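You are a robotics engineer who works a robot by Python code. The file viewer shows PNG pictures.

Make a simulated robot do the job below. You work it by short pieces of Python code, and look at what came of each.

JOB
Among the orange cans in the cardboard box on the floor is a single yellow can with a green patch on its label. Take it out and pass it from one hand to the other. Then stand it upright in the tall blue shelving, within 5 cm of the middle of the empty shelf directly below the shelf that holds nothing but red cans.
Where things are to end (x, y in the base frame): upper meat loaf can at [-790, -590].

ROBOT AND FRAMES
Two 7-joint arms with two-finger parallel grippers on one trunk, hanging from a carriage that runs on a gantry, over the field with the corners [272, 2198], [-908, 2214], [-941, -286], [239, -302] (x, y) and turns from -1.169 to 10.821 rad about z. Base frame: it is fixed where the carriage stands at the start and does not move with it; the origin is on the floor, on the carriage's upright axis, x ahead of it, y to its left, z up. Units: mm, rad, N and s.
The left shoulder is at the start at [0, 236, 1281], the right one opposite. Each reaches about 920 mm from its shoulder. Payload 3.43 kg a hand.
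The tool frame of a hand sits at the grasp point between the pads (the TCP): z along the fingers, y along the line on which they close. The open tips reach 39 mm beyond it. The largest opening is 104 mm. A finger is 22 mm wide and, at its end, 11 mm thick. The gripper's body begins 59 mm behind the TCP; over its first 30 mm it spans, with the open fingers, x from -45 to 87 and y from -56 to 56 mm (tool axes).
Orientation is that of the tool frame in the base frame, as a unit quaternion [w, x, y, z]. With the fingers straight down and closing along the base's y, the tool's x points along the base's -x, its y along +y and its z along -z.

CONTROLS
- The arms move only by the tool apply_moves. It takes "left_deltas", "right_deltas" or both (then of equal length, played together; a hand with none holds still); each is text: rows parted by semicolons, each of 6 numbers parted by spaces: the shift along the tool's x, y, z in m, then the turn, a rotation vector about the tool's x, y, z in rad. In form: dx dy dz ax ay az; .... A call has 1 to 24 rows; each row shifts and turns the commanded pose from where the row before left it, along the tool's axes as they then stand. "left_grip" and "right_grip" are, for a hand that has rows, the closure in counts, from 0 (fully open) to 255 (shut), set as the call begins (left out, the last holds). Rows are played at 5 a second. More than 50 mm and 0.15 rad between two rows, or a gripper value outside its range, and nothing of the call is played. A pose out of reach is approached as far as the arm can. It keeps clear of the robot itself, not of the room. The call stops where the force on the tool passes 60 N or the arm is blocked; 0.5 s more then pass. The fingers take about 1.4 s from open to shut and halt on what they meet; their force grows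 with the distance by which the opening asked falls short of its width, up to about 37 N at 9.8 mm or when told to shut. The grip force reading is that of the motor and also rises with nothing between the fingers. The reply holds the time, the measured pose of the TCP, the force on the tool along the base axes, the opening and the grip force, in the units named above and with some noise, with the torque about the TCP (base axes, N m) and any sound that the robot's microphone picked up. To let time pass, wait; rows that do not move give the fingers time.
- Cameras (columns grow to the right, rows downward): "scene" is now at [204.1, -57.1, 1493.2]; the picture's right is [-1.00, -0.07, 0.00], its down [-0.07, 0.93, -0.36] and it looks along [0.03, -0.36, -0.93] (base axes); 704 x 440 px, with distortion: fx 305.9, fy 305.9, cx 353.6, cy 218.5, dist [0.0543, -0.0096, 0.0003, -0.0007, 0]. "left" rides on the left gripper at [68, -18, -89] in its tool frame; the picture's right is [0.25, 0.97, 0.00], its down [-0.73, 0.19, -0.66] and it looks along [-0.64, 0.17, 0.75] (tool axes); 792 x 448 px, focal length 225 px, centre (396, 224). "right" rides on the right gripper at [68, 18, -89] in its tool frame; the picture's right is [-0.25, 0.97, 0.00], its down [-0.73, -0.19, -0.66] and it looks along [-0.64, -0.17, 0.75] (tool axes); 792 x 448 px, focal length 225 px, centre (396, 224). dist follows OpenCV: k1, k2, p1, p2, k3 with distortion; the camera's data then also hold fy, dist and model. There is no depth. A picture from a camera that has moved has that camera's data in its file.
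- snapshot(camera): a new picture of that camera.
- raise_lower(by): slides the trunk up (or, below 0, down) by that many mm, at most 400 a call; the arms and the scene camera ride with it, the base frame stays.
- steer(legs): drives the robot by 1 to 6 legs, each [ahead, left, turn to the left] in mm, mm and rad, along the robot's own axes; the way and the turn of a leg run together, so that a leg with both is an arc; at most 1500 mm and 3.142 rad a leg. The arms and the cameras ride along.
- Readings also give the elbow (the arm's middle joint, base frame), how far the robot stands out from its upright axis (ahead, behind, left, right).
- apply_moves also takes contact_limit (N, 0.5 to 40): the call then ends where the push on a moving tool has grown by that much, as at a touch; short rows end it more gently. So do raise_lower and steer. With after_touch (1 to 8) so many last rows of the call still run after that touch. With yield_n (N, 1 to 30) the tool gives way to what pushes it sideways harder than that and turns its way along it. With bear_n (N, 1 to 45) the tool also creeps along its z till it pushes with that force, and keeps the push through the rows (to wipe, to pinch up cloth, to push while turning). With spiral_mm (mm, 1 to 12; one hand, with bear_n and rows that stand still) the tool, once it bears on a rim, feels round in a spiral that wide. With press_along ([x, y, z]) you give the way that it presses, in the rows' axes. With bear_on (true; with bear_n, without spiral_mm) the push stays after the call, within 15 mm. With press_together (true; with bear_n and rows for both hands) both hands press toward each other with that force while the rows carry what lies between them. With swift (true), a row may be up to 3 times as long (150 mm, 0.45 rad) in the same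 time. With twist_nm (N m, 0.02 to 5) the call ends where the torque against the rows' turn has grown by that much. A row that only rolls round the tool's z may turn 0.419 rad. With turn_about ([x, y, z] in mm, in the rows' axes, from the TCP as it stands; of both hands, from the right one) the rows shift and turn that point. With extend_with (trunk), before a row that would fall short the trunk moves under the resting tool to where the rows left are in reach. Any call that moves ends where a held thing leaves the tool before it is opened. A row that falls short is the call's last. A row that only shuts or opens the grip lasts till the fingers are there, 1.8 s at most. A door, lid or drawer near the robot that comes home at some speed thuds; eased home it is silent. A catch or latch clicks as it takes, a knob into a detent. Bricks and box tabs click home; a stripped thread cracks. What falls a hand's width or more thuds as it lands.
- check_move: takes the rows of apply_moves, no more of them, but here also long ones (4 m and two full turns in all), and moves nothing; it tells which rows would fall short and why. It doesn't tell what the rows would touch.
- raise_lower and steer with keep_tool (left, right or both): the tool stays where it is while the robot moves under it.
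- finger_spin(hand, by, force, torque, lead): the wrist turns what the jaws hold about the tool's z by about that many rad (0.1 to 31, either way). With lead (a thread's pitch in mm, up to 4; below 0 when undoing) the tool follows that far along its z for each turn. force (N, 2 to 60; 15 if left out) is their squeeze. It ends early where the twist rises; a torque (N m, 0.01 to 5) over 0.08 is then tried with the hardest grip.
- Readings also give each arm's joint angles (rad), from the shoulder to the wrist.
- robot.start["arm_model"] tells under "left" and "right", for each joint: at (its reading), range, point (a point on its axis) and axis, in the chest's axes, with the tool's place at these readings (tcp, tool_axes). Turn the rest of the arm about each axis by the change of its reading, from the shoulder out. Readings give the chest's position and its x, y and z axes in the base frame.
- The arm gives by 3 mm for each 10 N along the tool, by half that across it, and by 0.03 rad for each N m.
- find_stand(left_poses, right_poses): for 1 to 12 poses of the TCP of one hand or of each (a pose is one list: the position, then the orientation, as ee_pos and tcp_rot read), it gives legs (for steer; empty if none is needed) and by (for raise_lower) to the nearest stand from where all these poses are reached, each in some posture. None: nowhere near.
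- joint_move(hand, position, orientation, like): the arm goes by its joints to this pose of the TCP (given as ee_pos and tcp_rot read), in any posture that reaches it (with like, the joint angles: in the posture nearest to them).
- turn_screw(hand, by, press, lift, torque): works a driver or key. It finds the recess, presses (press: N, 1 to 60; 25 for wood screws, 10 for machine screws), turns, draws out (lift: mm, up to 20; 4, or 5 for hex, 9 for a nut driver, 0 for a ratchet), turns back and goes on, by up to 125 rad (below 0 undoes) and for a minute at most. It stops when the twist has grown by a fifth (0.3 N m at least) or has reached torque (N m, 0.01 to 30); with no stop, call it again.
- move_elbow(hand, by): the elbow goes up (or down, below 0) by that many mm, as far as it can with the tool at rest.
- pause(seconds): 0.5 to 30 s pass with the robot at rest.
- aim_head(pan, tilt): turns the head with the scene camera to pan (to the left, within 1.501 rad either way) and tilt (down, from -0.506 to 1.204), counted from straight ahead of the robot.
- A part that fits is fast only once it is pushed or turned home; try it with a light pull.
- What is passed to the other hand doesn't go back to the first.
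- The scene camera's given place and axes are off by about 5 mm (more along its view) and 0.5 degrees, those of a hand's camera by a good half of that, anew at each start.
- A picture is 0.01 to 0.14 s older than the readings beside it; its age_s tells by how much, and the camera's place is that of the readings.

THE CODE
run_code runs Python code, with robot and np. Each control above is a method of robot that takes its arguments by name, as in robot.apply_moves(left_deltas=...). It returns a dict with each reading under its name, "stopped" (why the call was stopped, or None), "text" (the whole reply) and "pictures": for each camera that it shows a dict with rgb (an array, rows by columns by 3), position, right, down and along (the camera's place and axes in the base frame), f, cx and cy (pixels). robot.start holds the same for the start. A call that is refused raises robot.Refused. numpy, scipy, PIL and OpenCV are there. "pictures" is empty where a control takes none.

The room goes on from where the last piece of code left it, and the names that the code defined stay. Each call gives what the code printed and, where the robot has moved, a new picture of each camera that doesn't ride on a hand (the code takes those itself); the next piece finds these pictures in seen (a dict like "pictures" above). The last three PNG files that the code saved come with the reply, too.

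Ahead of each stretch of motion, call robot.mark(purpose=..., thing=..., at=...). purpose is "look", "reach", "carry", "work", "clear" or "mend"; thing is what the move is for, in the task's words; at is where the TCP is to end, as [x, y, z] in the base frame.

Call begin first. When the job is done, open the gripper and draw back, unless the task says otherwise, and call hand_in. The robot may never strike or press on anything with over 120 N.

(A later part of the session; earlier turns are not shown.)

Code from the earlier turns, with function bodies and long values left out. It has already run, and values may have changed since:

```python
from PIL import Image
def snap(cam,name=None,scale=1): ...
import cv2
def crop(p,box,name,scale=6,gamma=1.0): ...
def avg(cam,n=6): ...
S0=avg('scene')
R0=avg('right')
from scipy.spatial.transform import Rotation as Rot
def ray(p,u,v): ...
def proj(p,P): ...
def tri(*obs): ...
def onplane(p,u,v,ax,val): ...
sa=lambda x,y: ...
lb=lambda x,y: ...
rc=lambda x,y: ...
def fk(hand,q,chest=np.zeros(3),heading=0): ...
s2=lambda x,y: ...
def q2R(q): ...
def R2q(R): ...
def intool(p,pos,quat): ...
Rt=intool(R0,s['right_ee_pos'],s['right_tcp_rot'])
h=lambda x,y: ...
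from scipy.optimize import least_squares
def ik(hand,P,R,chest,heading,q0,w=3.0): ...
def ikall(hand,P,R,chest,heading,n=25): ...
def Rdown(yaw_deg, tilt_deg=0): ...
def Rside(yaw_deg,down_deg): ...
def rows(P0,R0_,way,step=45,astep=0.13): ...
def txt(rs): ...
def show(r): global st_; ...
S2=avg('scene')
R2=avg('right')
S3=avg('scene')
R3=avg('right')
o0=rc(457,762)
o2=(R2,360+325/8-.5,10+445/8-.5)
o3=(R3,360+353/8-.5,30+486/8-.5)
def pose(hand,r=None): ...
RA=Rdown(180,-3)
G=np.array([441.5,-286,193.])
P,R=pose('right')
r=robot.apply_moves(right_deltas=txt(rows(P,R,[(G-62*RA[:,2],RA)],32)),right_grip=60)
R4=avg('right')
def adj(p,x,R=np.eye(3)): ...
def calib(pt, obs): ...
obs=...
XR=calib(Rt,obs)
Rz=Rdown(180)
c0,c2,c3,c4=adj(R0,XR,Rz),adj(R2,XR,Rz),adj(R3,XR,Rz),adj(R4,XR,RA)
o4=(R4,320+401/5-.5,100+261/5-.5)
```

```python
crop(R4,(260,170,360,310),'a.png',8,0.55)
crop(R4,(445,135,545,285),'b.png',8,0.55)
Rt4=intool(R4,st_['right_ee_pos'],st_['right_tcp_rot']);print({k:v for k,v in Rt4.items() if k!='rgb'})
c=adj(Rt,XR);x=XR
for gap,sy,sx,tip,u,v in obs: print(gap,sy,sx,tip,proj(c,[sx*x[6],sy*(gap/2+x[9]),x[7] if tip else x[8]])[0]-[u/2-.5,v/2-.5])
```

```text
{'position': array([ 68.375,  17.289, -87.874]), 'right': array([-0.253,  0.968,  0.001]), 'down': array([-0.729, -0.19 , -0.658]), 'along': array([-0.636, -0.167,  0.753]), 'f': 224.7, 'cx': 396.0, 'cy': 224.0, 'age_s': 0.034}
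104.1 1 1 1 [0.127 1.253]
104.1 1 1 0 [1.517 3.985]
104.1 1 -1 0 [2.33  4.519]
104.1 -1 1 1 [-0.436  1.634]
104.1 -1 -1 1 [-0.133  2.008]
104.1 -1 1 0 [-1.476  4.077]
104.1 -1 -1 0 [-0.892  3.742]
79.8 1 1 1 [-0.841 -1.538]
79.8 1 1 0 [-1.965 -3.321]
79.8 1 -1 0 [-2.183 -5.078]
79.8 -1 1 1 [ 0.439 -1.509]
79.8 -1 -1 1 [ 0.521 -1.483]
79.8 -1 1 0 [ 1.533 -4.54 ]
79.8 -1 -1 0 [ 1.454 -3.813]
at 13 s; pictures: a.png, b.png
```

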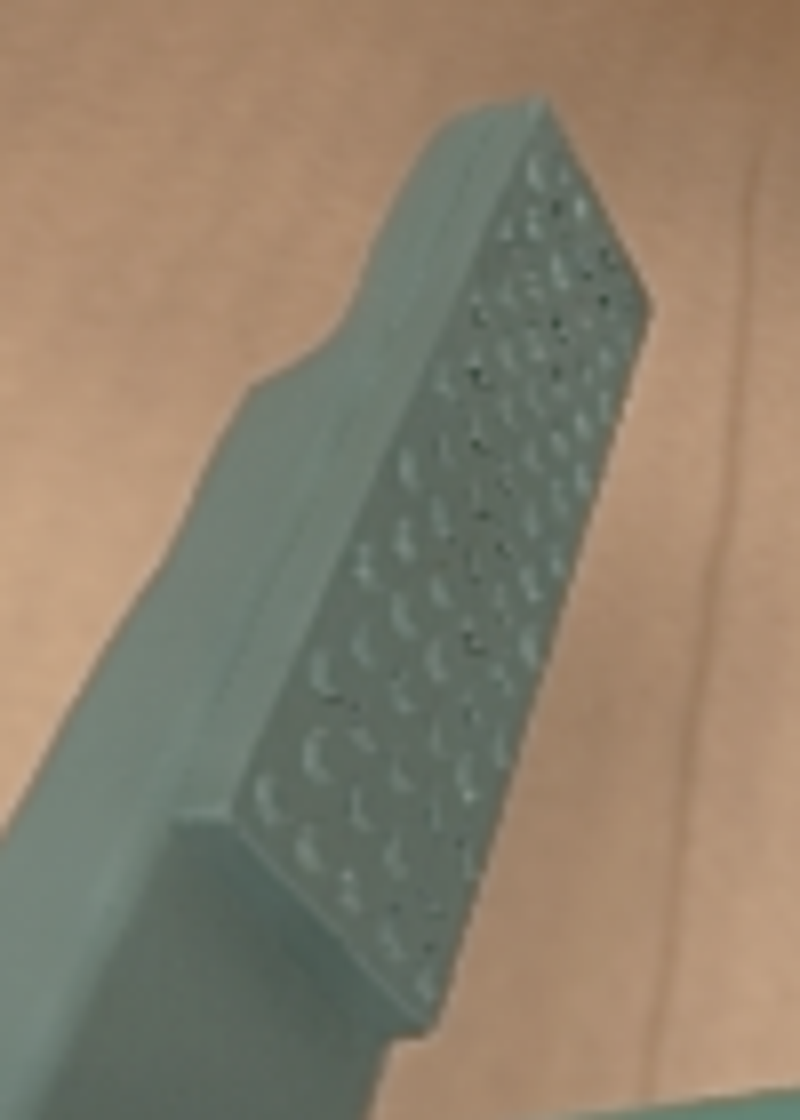

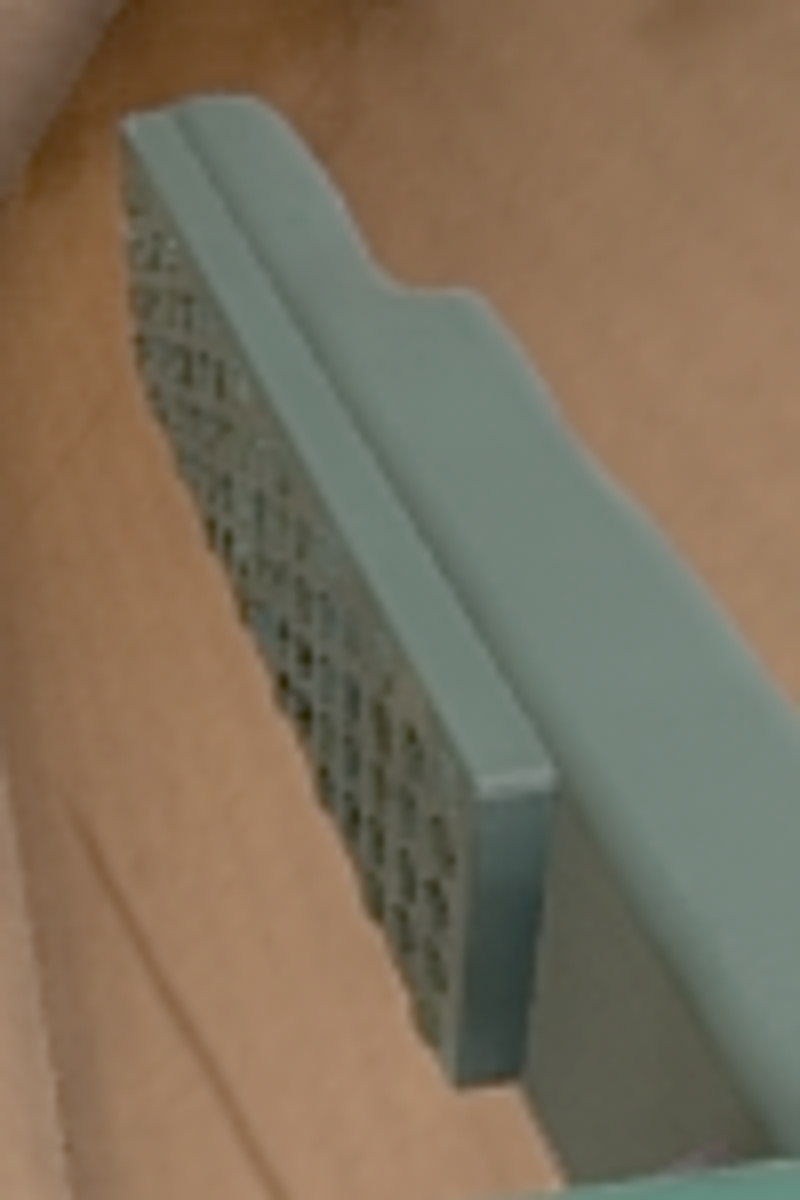

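```python
obs[7:]=[(79.8,1,1,1,2*(445+122/8),2*(135+122/8)),(79.8,1,1,0,2*(445+476/8),2*(135+795/8)),(79.8,1,-1,0,2*(445+455/8),2*(135+1088/8)),
(79.8,-1,1,1,2*(260+545/8),2*(170+92/8)),(79.8,-1,-1,1,2*(260+653/8),2*(170+308/8)),(79.8,-1,1,0,2*(260+232/8),2*(170+818/8)),(79.8,-1,-1,0,2*(260+432/8),2*(170+1035/8))]
def nomcam(hand):
    sg=1 if hand=='right' else -1
    return dict(position=np.array([68,18*sg,-89.]),right=np.array([-0.2535*sg,0.9673,0]),down=np.array([-0.729,-0.191*sg,-0.6573]),along=np.array([-0.6358,-0.1666*sg,0.7536]),f=224.7,cx=396.,cy=224.)
def calib2(pt,obs):
    def f(x):
        c=adj(pt,x);res=[]
        for gap,sy,sx,tip,u,v in obs:
            k=(104.1-gap)/2
            res+=list((proj(c,[sx*x[6]+k*x[11],sy*(gap/2+x[9]),(x[7] if tip else x[8])+k*x[10]])[0]-[u/2-.5,v/2-.5])/0.5)
        return np.r_[res,x[:3]/3,x[3:6]/0.005,(x[6]-11)/0.5,(x[7]-39)/0.5,x[9]/0.7,x[10]/1,x[11]/0.3]
    o=least_squares(f,[0,0,0,0,0,0,10,38,-30,0,0,0]);print(o.x,np.abs(o.fun).max());return o.x
XR=calib2(nomcam('right'),obs)
def handcam(hand,X,pos,R):
    c=adj(nomcam(hand),X);c['position']=np.array(pos)+R@c['position']
    for k in('right','down','along'): c[k]=R@c[k]
    return c
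c0=handcam('right',XR,[282.2,-384.1,728.2],q2R([.001,0,1,0]));c2=handcam('right',XR,[446.4,-297,729.1],q2R([.001,.001,1,0]));c3=handcam('right',XR,[446.6,-296.8,440.2],q2R([.001,.001,1,0]));c4=handcam('right',XR,*pose('right'))
print(tri((c0,)+o0[1:],(c2,)+o2[1:],(c3,)+o3[1:],(c4,)+o4[1:]))
for z in(178,182,186):
    a=[onplane(c4,320+x/5-.5,100+y/5-.5,2,z) for x,y in[(229,262),(575,258),(402,78),(400,427)]]
    b=[onplane(c3,360+x/8-.5,30+y/8-.5,2,z) for x,y in[(202,488),(505,482),(357,307),(345,657)]]
    print(z,np.mean(a,0),np.linalg.norm(a[0]-a[1]),np.linalg.norm(a[2]-a[3]),np.mean(b,0),np.linalg.norm(b[0]-b[1]),np.linalg.norm(b[2]-b[3]))
for i in range(3):
    q=robot.snapshot(camera='right');print(q['pictures']['right']['position'],q.get('right_ee_pos'))
```

```text
[  1.131   0.292   1.675  -0.003  -0.001  -0.002  10.169  38.953 -28.976   0.314  -0.367   0.011] 1.7157529750541585
(array([ 443.9, -283.6,  176.2]), [2.0, 0.9, 0.9, 2.0])
178 [ 441.675 -283.725  178.   ] 53.116099254369225 54.40165438660849 [ 442.95 -283.65  178.  ] 51.466882555678474 51.92301994298868
182 [ 440.225 -283.35   182.   ] 51.87918657804885 53.067881058131604 [ 442.225 -283.6    182.   ] 50.93378053904893 51.41458936916641
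186 [ 438.75  -282.975  186.   ] 50.64227483042205 51.83097529470191 [ 441.45  -283.525  186.   ] 50.22997113278088 50.78287112796994
[ 380.8 -269.4  348.6] None
[ 380.8 -269.4  348.6] None
[ 380.8 -269.4  348.6] None
at 13 s; pictures: none, as the robot has not moved
```

```python
P=np.array([444.2,-287.2,256.5]);R=pose('right')[1]
G=np.array([441,-283.5,182.])
rs=rows(P,R,[(G-45*RA[:,2],RA),(G,RA)],16)
c=robot.check_move(right_deltas=txt(rs))['text'];print(c)
assert c.startswith('every')
r=robot.apply_moves(right_deltas=txt(rs))
show(r)
R5=avg('right');c5=handcam('right',XR,*pose('right'))
def overlay(p,cam,curves,name,box,scale,gamma=0.8):
    a=(255*(p['rgb']/255.)**gamma).astype(np.uint8)
    im=Image.fromarray(a).crop(box);im=np.array(im.resize((im.width*scale,im.height*scale),Image.BICUBIC))
    for cv_,col in curves:
        for u,v in proj(cam,cv_):
            cv2.circle(im,(int((u+.5-box[0])*scale),int((v+.5-box[1])*scale)),2,col,-1)
    Image.fromarray(im).save(name)
def circ(c,r,n=48):
    t=np.linspace(0,2*np.pi,n);return np.array(c)+r*np.stack([np.cos(t),np.sin(t),0*t],1)
overlay(R5,c5,[(circ([440.5,-283.5,184],25.7),(255,0,0))],'a.png',(280,80,530,330),4)
```

```text
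every row is in reach
stopped: None
  clock 14.8
  left_ee_pos [633.1, -5.3, 529.4]
  left_tcp_rot [0.0, 0.002, 1.0, 0.0]
  left_wrist_force [0.2, -0.2, -0.5]
  left_moment [-0.03, -0.01, -0.03]
  left_finger_gap 104.1
  left_finger_force 0.0
  left_joint angles [-0.614, 0.578, -0.12, 1.255, 0.728, -2.119, 1.342]
  left_elbow [323.4, 214.7, 729.0]
  right_ee_pos [440.0, -283.5, 178.7]
  right_tcp_rot [-0.026, 0.002, 1.0, -0.002]
  right_wrist_force [-1.2, 0.4, -1.0]
  right_moment [0.0, -0.03, -0.02]
  right_finger_gap 79.8
  right_finger_force 0.1
  right_joint angles [0.436, 0.093, -0.047, 0.801, 2.829, 1.044, 2.447]
  right_elbow [221.7, -172.1, 673.0]
  right joints allow a turn about the tool's z of [0.524, -5.411]
  trunk travel left (down, up) [-5.0, 635.0]
  robot x, y, heading [163.8, 91.9, -0.004]
  chest position [166.4, 88.9, 991.9]
  head pan, tilt [-1.3, 1.152]
at 15 s; pictures: scene, a.png
```

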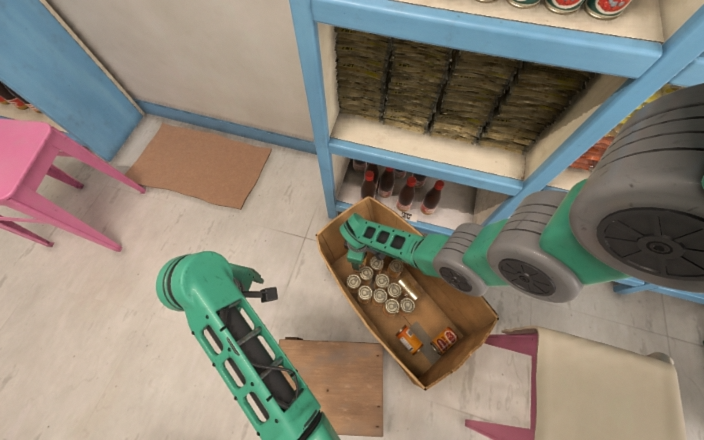

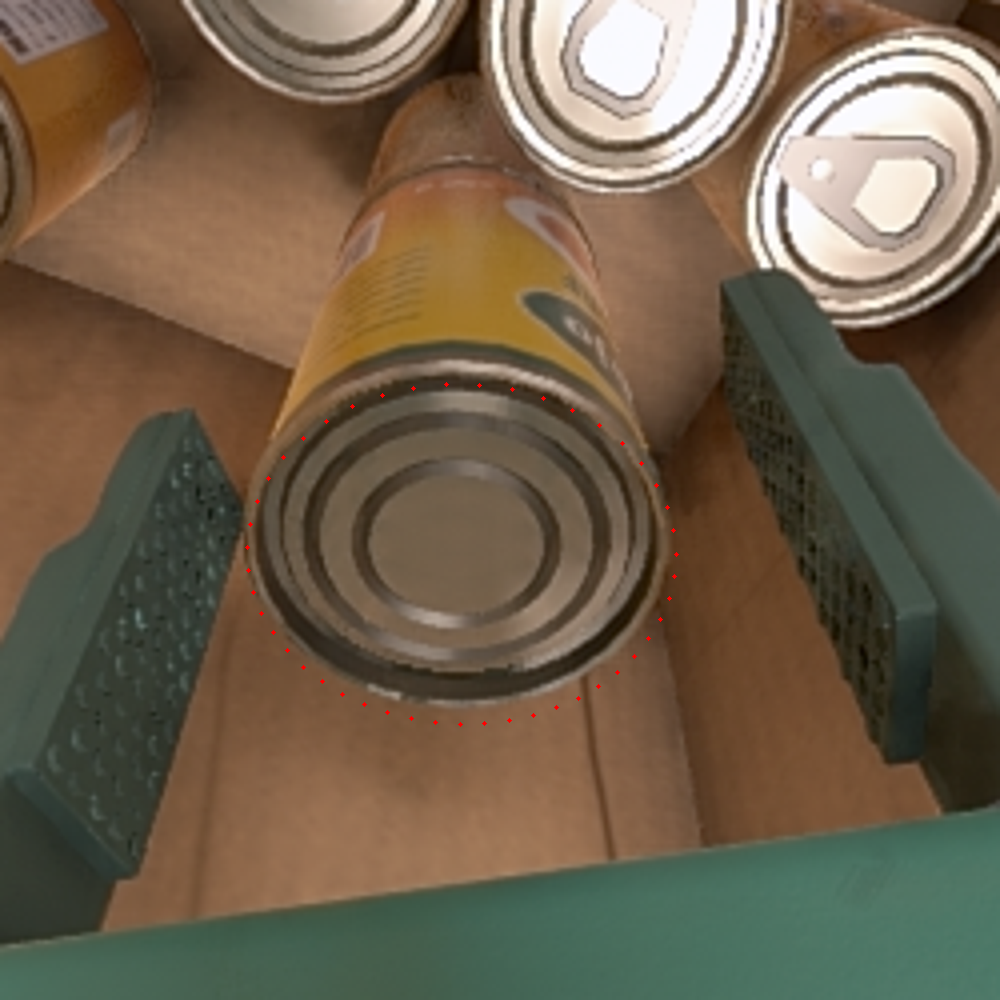

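```python
r=robot.apply_moves(right_deltas='0 0 0 0 0 0',right_grip=255)
print({k:r[k] for k in('stopped','right_finger_gap','right_finger_force','right_wrist_force','right_ee_pos')});st_=r
R6=avg('right')
assert 44<r['right_finger_gap']<56 and r['right_finger_force']>15
robot.mark(purpose='carry',thing='yellow can with a green patch',at=[441,-284,460])
r=robot.apply_moves(right_deltas=txt(rows(G,RA,[(G+[0,0,12],RA),(G+[0,0,38],RA),(G+[0,0,275],RA)],40)))
show(r)
R7=avg('right');S7=avg('scene')
crop(R6,(280,80,530,330),'a.png',4,0.8)
crop(R7,(0,0,792,448),'b.png',2,0.8)
crop(S7,(310,170,430,300),'c.png',8,0.8)
```

```text
{'stopped': None, 'right_finger_gap': 53.0, 'right_finger_force': 35.6, 'right_wrist_force': [-0.1, -0.2, -0.8], 'right_ee_pos': [439.7, -283.3, 178.5]}
stopped: None
  clock 19.2
  left_ee_pos [633.0, -5.2, 529.3]
  left_tcp_rot [0.0, 0.002, 1.0, 0.0]
  left_wrist_force [0.0, 0.2, 0.9]
  left_moment [0.03, -0.01, 0.01]
  left_finger_gap 104.1
  left_finger_force 0.1
  left_joint angles [-0.614, 0.578, -0.12, 1.255, 0.728, -2.119, 1.342]
  left_elbow [323.4, 214.7, 729.0]
  right_ee_pos [441.2, -281.9, 451.7]
  right_tcp_rot [-0.027, -0.001, 1.0, 0.0]
  right_wrist_force [-0.6, -0.6, -2.0]
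  right_moment [-0.02, -0.01, -0.01]
  right_finger_gap 53.0
  right_finger_force 35.5
  right_joint angles [0.436, -0.529, 0.424, 1.717, 2.433, 2.044, 2.014]
  right_elbow [108.8, -121.8, 686.4]
  right joints allow a turn about the tool's z of [0.873, -5.061]
  trunk travel left (down, up) [-5.0, 635.0]
  robot x, y, heading [163.8, 91.9, -0.004]
  chest position [166.3, 89.0, 991.8]
  head pan, tilt [-1.3, 1.152]
at 19 s; pictures: scene, a.png, b.png, c.png
```

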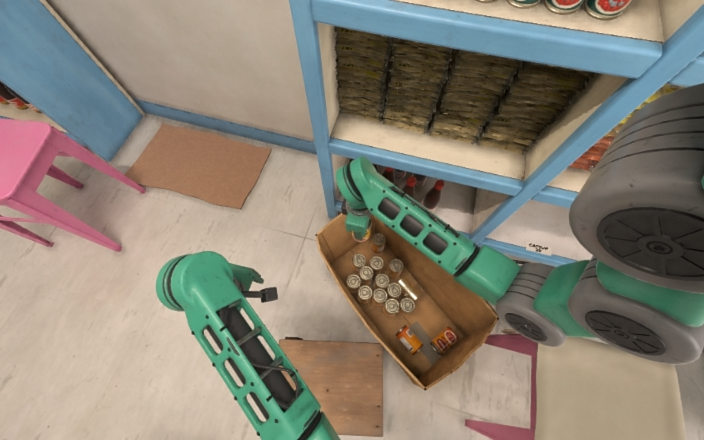

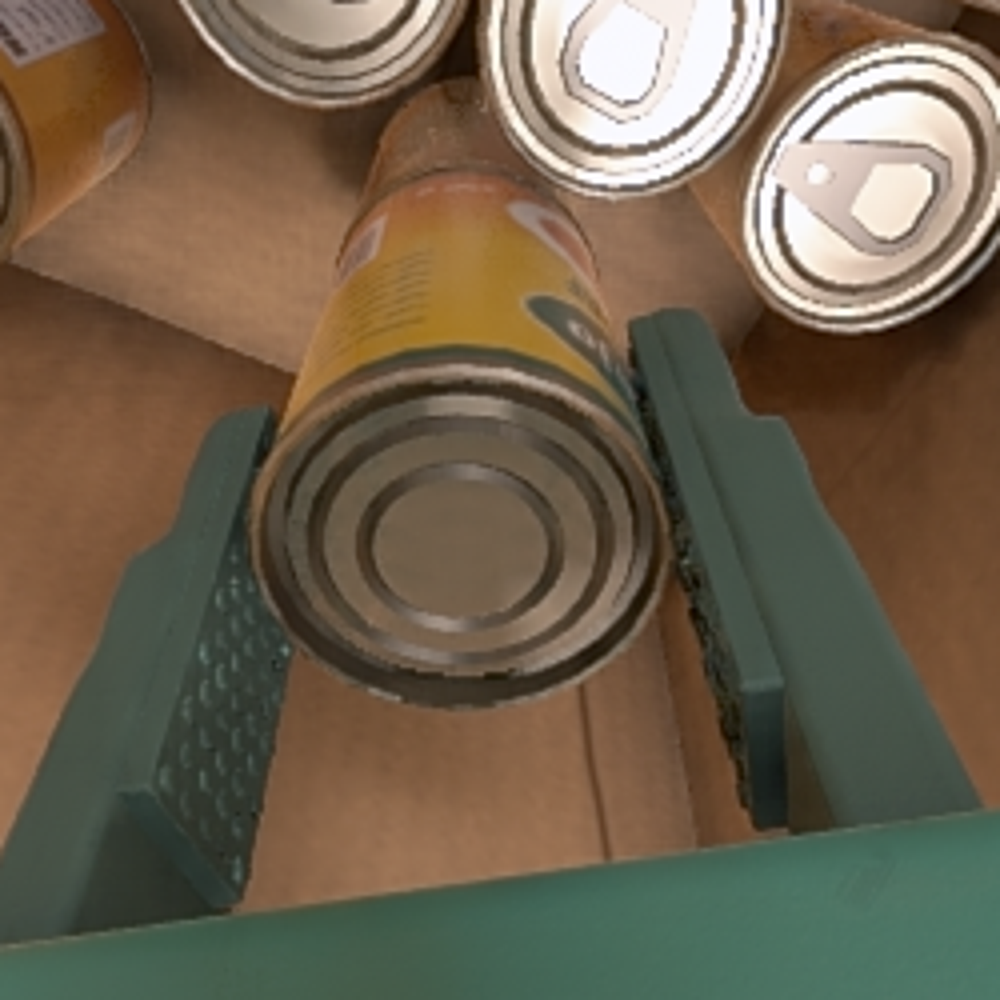

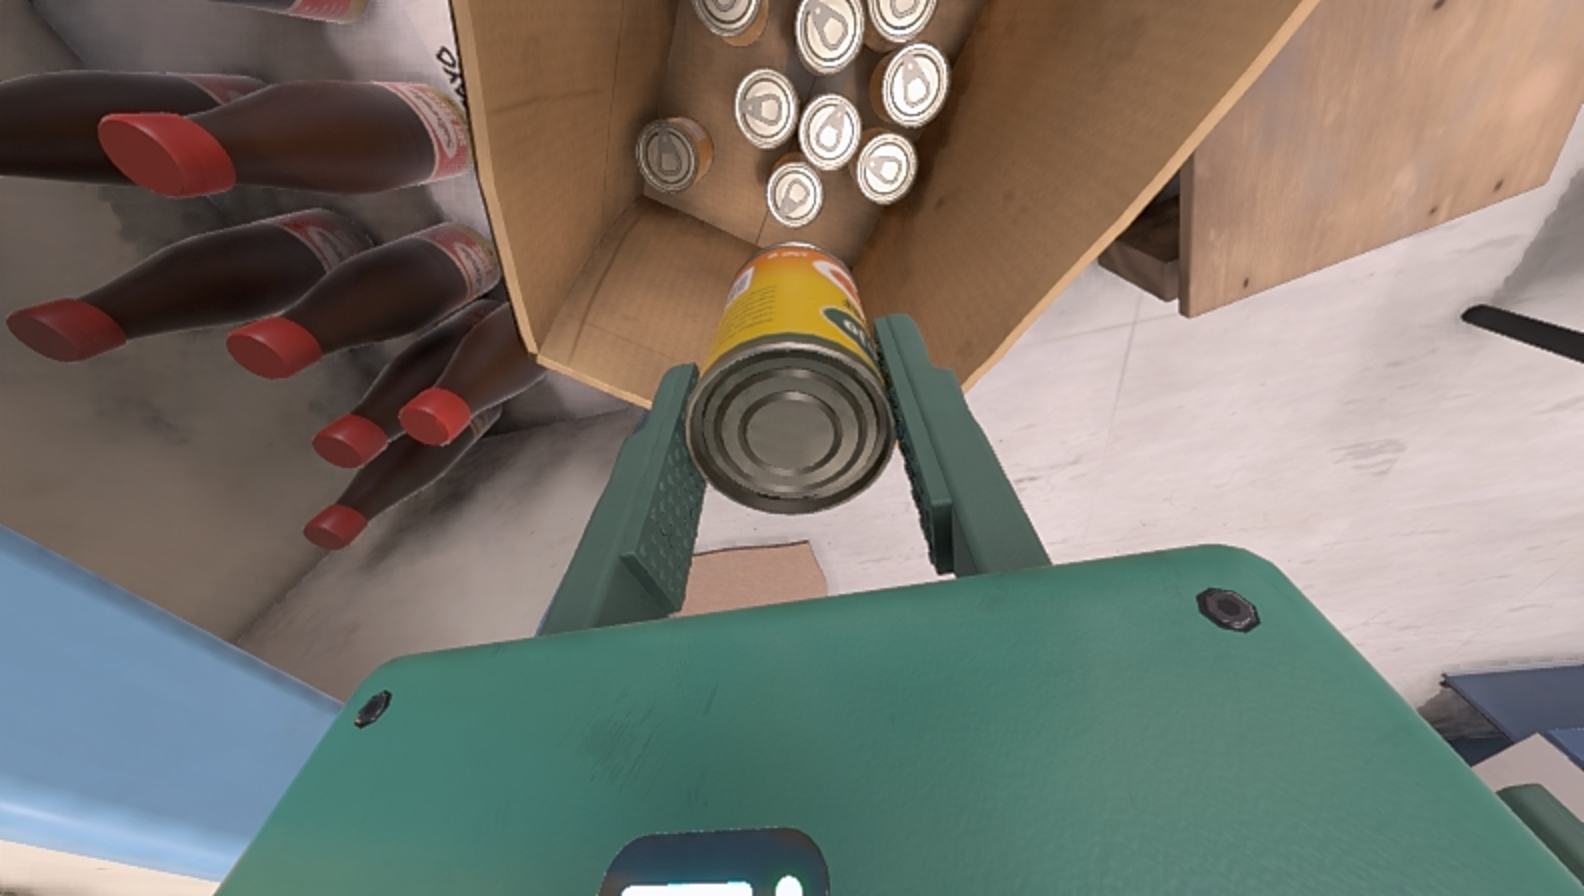

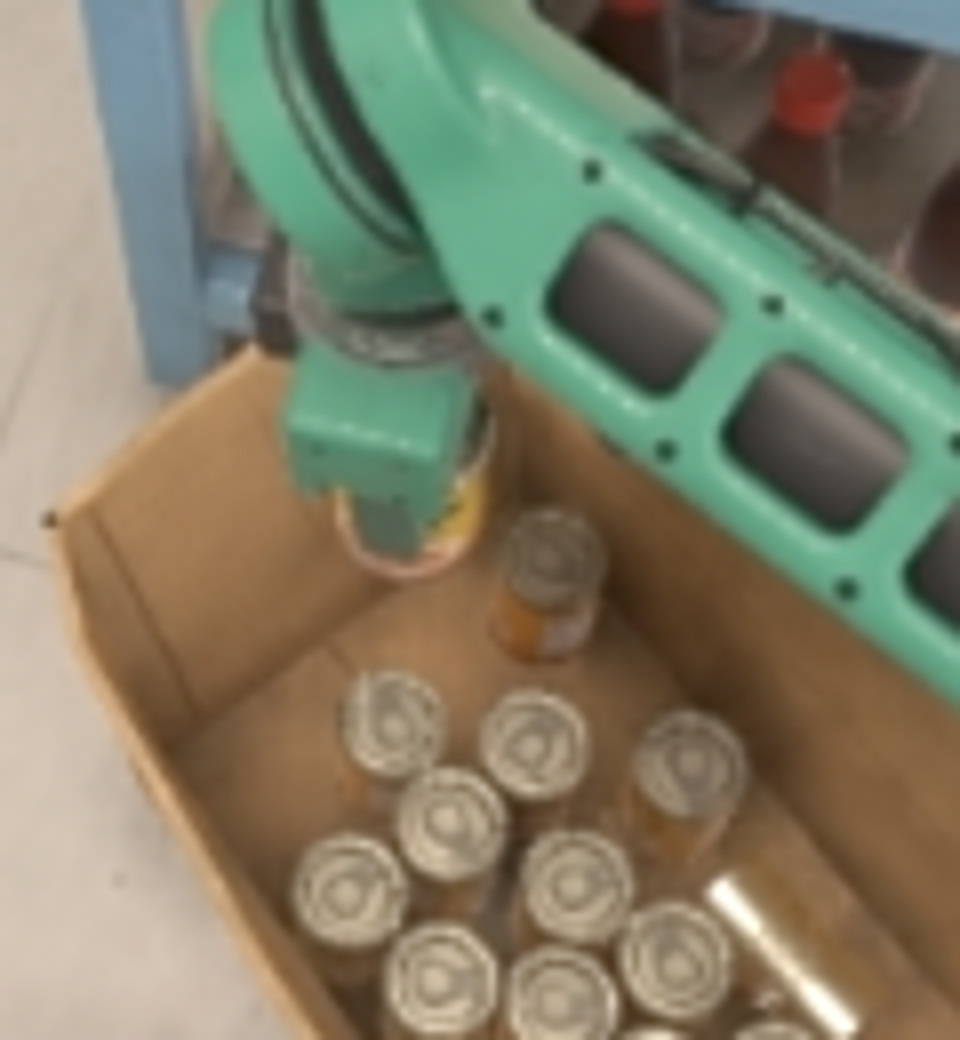

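```python
crop(S0,(560,170,704,390),'a.png',5,0.8)
print([onplane(S0,u,v,1,-453) for u,v in[(660,228),(700,231),(660,238)]])
print('crate',tri((S0,568,286),(S2,640,362)))
ct=adj(nomcam('right'),XR)
crop(R7,(330,110,470,270),'b.png',7,0.8)
```

```text
[array([-718.6, -453. ,  564.8]), array([-834.9, -453. ,  561.3]), array([-793., -453.,  480.])]
crate (array([-688.8, -298.5,  146.1]), [37.6, 37.6])
at 19 s; pictures: a.png, b.png
```

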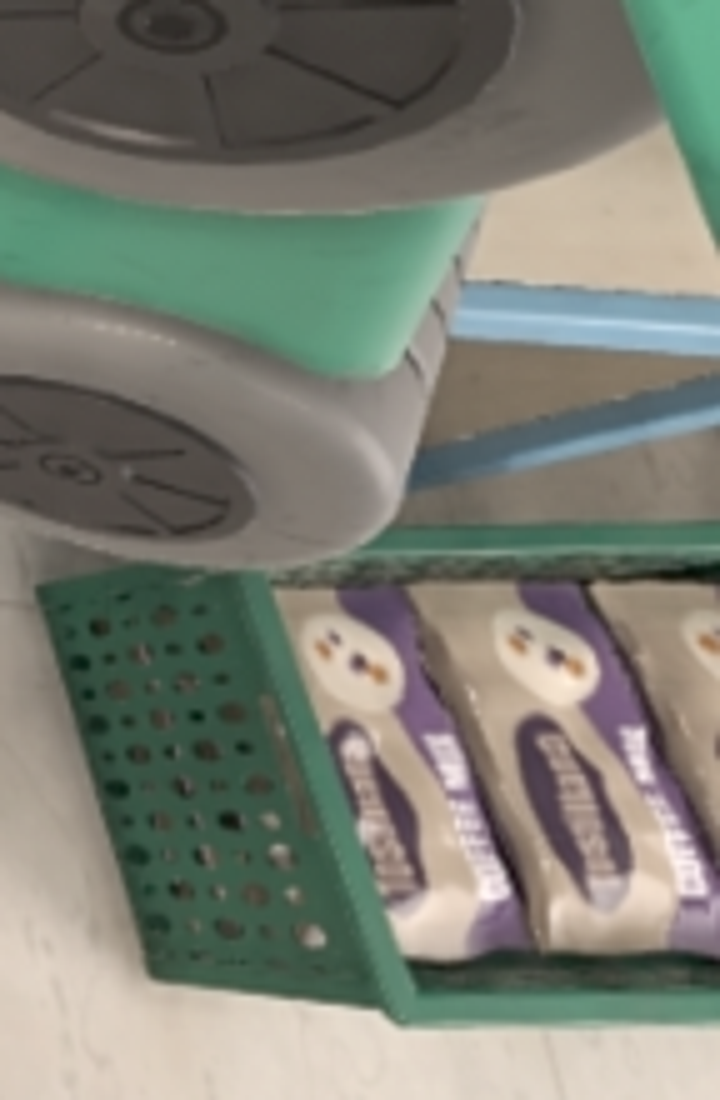

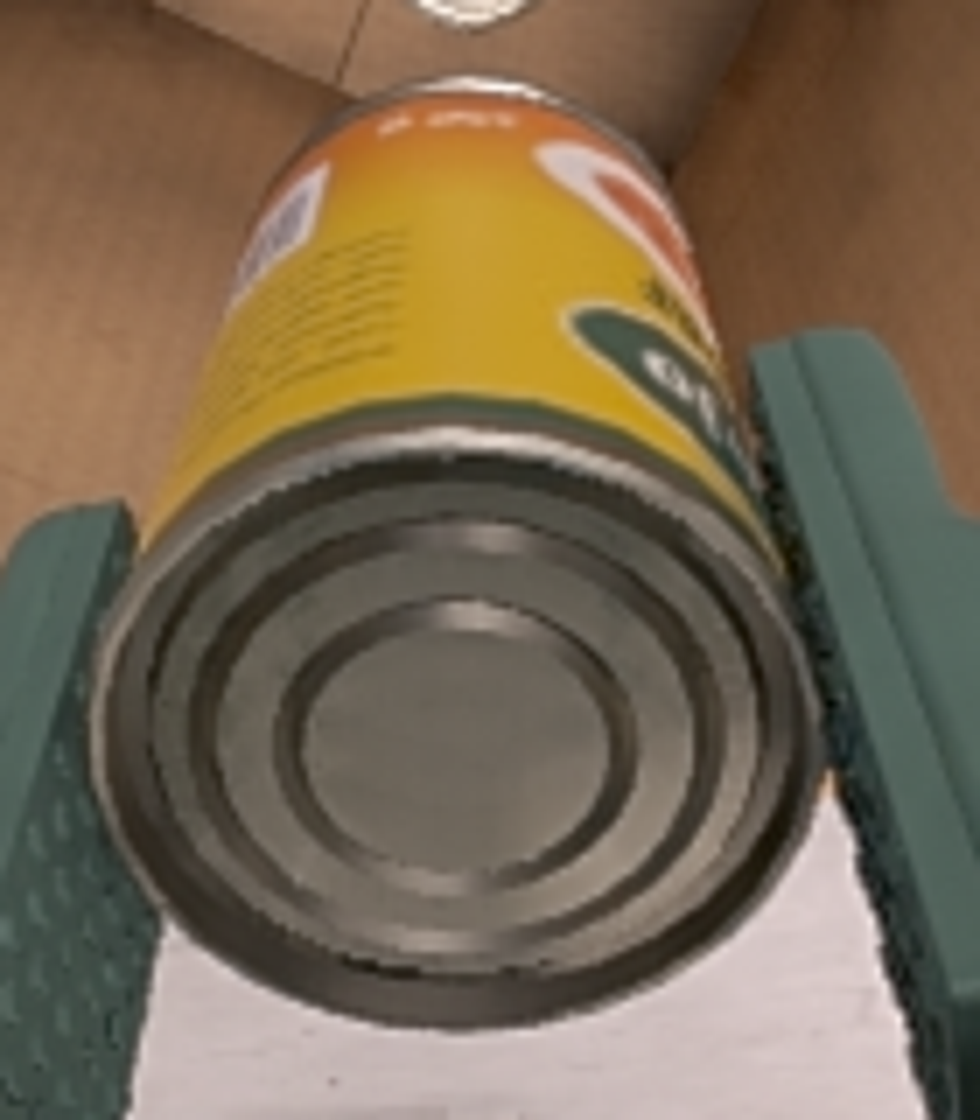

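```python
def boxpts(lo,hi,d=8):
    g=[np.linspace(a,b,max(2,int((b-a)/d)+1)) for a,b in zip(lo,hi)]
    P=np.stack(np.meshgrid(*g,indexing='ij'),-1).reshape(-1,3)
    return P[((P==np.array(lo))|(P==np.array(hi))).any(1)]
def handpts(hand,gap):
    sg=1 if hand=='right' else -1;tip=39-0.367*(104-gap)/2
    t=np.linspace(0,2*np.pi,24)
    cyl=np.array([[45*np.cos(a),45*np.sin(a),z] for a in t for z in np.arange(-125,-180,-10)]+[[62*np.cos(a),62*np.sin(a),z] for a in t for z in np.arange(-180,-265,-10)])
    return np.vstack([boxpts((-11,gap/2,-59),(11,gap/2+14,tip),5),boxpts((-11,-gap/2-14,-59),(11,-gap/2,tip),5),boxpts((-28,-57,-125),(28,57,-59)),boxpts((-45,-30,-125),(-28,30,-65)),boxpts((52,18*sg-20,-118),(96,18*sg+20,-76)),cyl])
from scipy.spatial import cKDTree
def handdist(PL,RL,gl,PR,RR,gr):
    a=handpts('left',gl)@RL.T+PL;b=handpts('right',gr)@RR.T+PR
    return cKDTree(a).query(b)[0].min()
Cc=np.array([390,0,-520.]);YB=-50;TH=18;HH=33;SB=10
RAh=Rdown(YB,-3);PAh=Cc+[0,0,89];RBh=Rside(YB,TH);PBh=Cc+[0,0,HH]-SB*RBh[:,2]
print('pass clearance',handdist(PBh,RBh,53,PAh,RAh,53),handdist(PBh,RBh,53,PAh,RAh,80),handdist(PBh,RBh,90,PAh,RAh,53))
ql0=np.array(st_['left_joint angles']);qr0=np.array(st_['right_joint angles'])
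ql1,e=ik('left',PBh-100*RBh[:,2],RBh,[0,0,0],0,[-0.2,-0.5,0.2,1.9,1.5,-0.9,1.8],0.5);print(ql1,e)
ql2,e=ik('left',PBh,RBh,[0,0,0],0,ql1,0.5);print(ql2,e)
qr1,e=ik('right',PAh,RAh,[0,0,0],0,[-0.5,0.1,0.4,1.4,2.25,2.35,0.4],0.5);print(qr1,e)
for cc,yb in[((430,0,-520),-50),((430,-20,-520),-60),((450,-20,-510),-55)]:
    RB_=Rside(yb,TH);PB_=np.array(cc)+[0,0,HH]-SB*RB_[:,2]
    print(cc,yb,ik('left',PB_-100*RB_[:,2],RB_,[0,0,0],0,ql1,0.5),ik('left',PB_,RB_,[0,0,0],0,ql2,0.5),ik('right',np.array(cc)+[0,0,89],Rdown(yb,-3),[0,0,0],0,qr1,0.5),ik('right',np.array(cc)+[0,0,139],Rdown(yb,-3),[0,0,0],0,qr1,0.5),sep='\n   ')
```

```text
pass clearance 3.8454680996458666 3.8454680996458666 3.8454680996458666
[ 0.003 -0.731  0.121  1.978  1.593 -0.994  1.84 ] 0.000565004119969021
[-0.279 -0.488  0.119  1.743  1.473 -0.679  1.864] 0.000996906123711213
[-0.568 -0.049  0.414  1.525  2.172  2.407  0.509] 0.00033347466719346974
(430, 0, -520)
   -50
   (array([ 0.002, -0.62 ,  0.143,  1.895,  1.557, -1.009,  1.908]), np.float64(0.00022551974428124547))
   (array([-0.242, -0.377,  0.128,  1.648,  1.46 , -0.728,  1.902]), np.float64(0.00023575468790260504))
   (array([-0.524,  0.075,  0.38 ,  1.409,  2.208,  2.357,  0.502]), np.float64(0.00029285164386347784))
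   (array([-0.524,  0.05 ,  0.517,  1.4  ,  2.052,  2.563,  0.342]), np.float64(0.000893129028290447))
(430, -20, -520)
   -60
   (array([ 0.041, -0.493,  0.159,  1.793,  1.627, -1.269,  1.965]), np.float64(0.0008261039667757893))
   (array([-0.216, -0.288,  0.126,  1.573,  1.543, -0.957,  1.899]), np.float64(0.0007523392435364593))
   (array([-0.489,  0.051,  0.38 ,  1.441,  2.188,  2.384,  0.621]), np.float64(0.00028653910125637816))
   (array([-0.489,  0.023,  0.522,  1.43 ,  2.023,  2.597,  0.452]), np.float64(0.0008440151934534962))
(450, -20, -510)
   -55
   (array([-0.011, -0.514,  0.17 ,  1.825,  1.551, -1.116,  1.989]), np.float64(0.0005287269478147859))
   (array([-0.243, -0.283,  0.142,  1.58 ,  1.464, -0.839,  1.95 ]), np.float64(0.0005101692559369))
   (array([-0.47 ,  0.108,  0.387,  1.384,  2.187,  2.387,  0.513]), np.float64(0.0003481983102883378))
   (array([-0.47 ,  0.08 ,  0.533,  1.365,  2.028,  2.592,  0.35 ]), np.float64(0.0010391583588079418))
at 19 s; pictures: none, as the robot has not moved
```

```python
Cc=np.array([425,-10,-520.]);YB=-52;TH=15;HH=33;SB=13
RAh=Rdown(YB,-3);PAh=Cc+[0,0,89];RBh=Rside(YB,TH);PBh=Cc+[0,0,HH]-SB*RBh[:,2]
print('pass clearance',handdist(PBh,RBh,53,PAh,RAh,53),handdist(PBh,RBh,53,PAh,RAh,80),handdist(PBh,RBh,100,PAh,RAh,53))
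ql1,e=ik('left',PBh-95*RBh[:,2],RBh,[0,0,0],0,ql1,0.5);qr1,e=ik('right',PAh,RAh,[0,0,0],0,qr1,0.5)
def chestframe(r=None):
    r=r or st_
    return np.array(r['chest position'],float),r['robot x, y, heading'][2]
def jpath(hand,qa,qb,ss,ch,hd): return [fk(hand,qa+(qb-qa)*t,ch,hd) for t in ss]
def poses2rows(ps):
    return [np.r_[a[1].T@(b[0]-a[0])/1000,Rot.from_matrix(a[1].T@b[1]).as_rotvec()] for a,b in zip(ps[:-1],ps[1:])]
def linkpts(o): 
    p=np.vstack([o[2][1:],o[0]]);return np.vstack([np.linspace(a,b,12) for a,b in zip(p[:-1],p[1:])])
ch,hd=chestframe();N=24
u=np.linspace(0,1,N+1)
pl=jpath('left',ql0,ql1,u,np.zeros(3),0);pr=jpath('right',qr0,qr1,np.clip((u-0.15)/0.85,0,1),np.zeros(3),0)
rl,rr=poses2rows(pl),poses2rows(pr)
for i in range(0,N+1,2):
    a,b=pl[i],pr[i]
    print(i,a[0].round(),b[0].round(),round(np.degrees(np.arccos(-b[1][2,2])),1),round(handdist(a[0],a[1],104,b[0],b[1],53)),round(cKDTree(linkpts(a)).query(linkpts(b))[0].min()))
for q in(rl,rr): print(max(np.linalg.norm(x[:3]) for x in q),max(np.linalg.norm(x[3:]) for x in q))
print(robot.check_move(left_deltas=txt(rl),right_deltas=txt(rr))['text'])
```

```text
pass clearance 11.559466759817145 6.8188336406257175 13.082020306534437
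0 [ 467.  -93. -462.] [ 275. -370. -540.] 3.2 191 330
2 [ 455.  -83. -486.] [ 275. -370. -540.] 3.2 198 336
4 [ 442.  -74. -505.] [ 281. -366. -539.] 3.2 200 332
6 [ 429.  -65. -518.] [ 308. -346. -532.] 3.1 182 305
8 [ 417.  -56. -525.] [ 334. -322. -525.] 3.0 167 278
10 [ 406.  -46. -528.] [ 358. -294. -516.] 3.0 155 252
12 [ 397.  -36. -526.] [ 380. -262. -507.] 3.0 144 228
14 [ 389.  -23. -521.] [ 398. -227. -496.] 2.9 132 205
16 [ 382.   -9. -512.] [ 413. -188. -485.] 2.9 120 183
18 [ 376.    7. -501.] [ 423. -146. -473.] 2.9 109 163
20 [ 371.   26. -488.] [ 429. -102. -460.] 2.9 92 144
22 [ 366.   48. -474.] [ 430.  -57. -446.] 2.9 73 126
24 [ 361.   72. -459.] [ 425.  -10. -431.] 3.0 55 108
0.015180866983340232 0.10820378531163283
0.02484069820834212 0.1105665327684412
every row is in reach
at 19 s; pictures: scene
```

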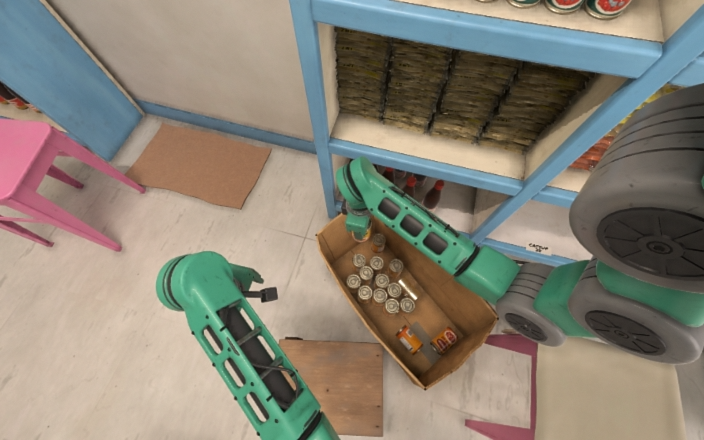

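```python
N=20;u=np.linspace(0,1,N+1)
pl=jpath('left',ql0,ql1,u,np.zeros(3),0);pr=jpath('right',qr0,qr1,np.clip((u-0.1)/0.9,0,1),np.zeros(3),0)
rl,rr=poses2rows(pl),poses2rows(pr)
robot.mark(purpose='carry',thing='yellow can with a green patch, to the other hand',at=list(map(float,ch+PAh+[0,0,140])))
r=robot.raise_lower(by=140);print(r['stopped'])
r=robot.apply_moves(left_deltas=txt(rl),right_deltas=txt(rr));print(r['stopped'])
r=robot.aim_head(pan=-0.3,tilt=1.0)
show(r)
S8=avg('scene');L8=avg('left');R8=avg('right')
crop(L8,(0,0,792,448),'a.png',2,0.8);crop(R8,(0,0,792,448),'b.png',2,0.8);crop(S8,(180,200,480,440),'c.png',4,0.8)
```

```text
None
None
stopped: None
  clock 28.4
  left_ee_pos [527.7, 160.8, 671.3]
  left_tcp_rot [0.268, 0.713, -0.35, 0.546]
  left_wrist_force [-0.5, 0.0, 0.4]
  left_moment [-0.02, 0.0, 0.0]
  left_finger_gap 104.1
  left_finger_force 0.0
  left_joint angles [0.003, -0.44, -0.164, 2.0, 1.651, -1.044, 1.836]
  left_elbow [35.2, 324.1, 833.1]
  right_ee_pos [588.9, 77.4, 703.2]
  right_tcp_rot [0.008, 0.897, -0.441, 0.024]
  right_wrist_force [-0.6, -0.2, -2.5]
  right_moment [-0.02, 0.02, 0.0]
  right_finger_gap 53.0
  right_finger_force 35.8
  right_joint angles [-0.51, -0.086, 0.651, 1.274, 2.244, 2.307, 0.56]
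  right_elbow [254.7, -98.3, 852.6]
  trunk travel left (down, up) [-145.0, 495.0]
  robot x, y, heading [163.8, 91.9, -0.004]
  chest position [166.5, 87.2, 1130.8]
  head pan, tilt [-0.298, 1.0]
at 28 s; pictures: scene, a.png, b.png, c.png
```

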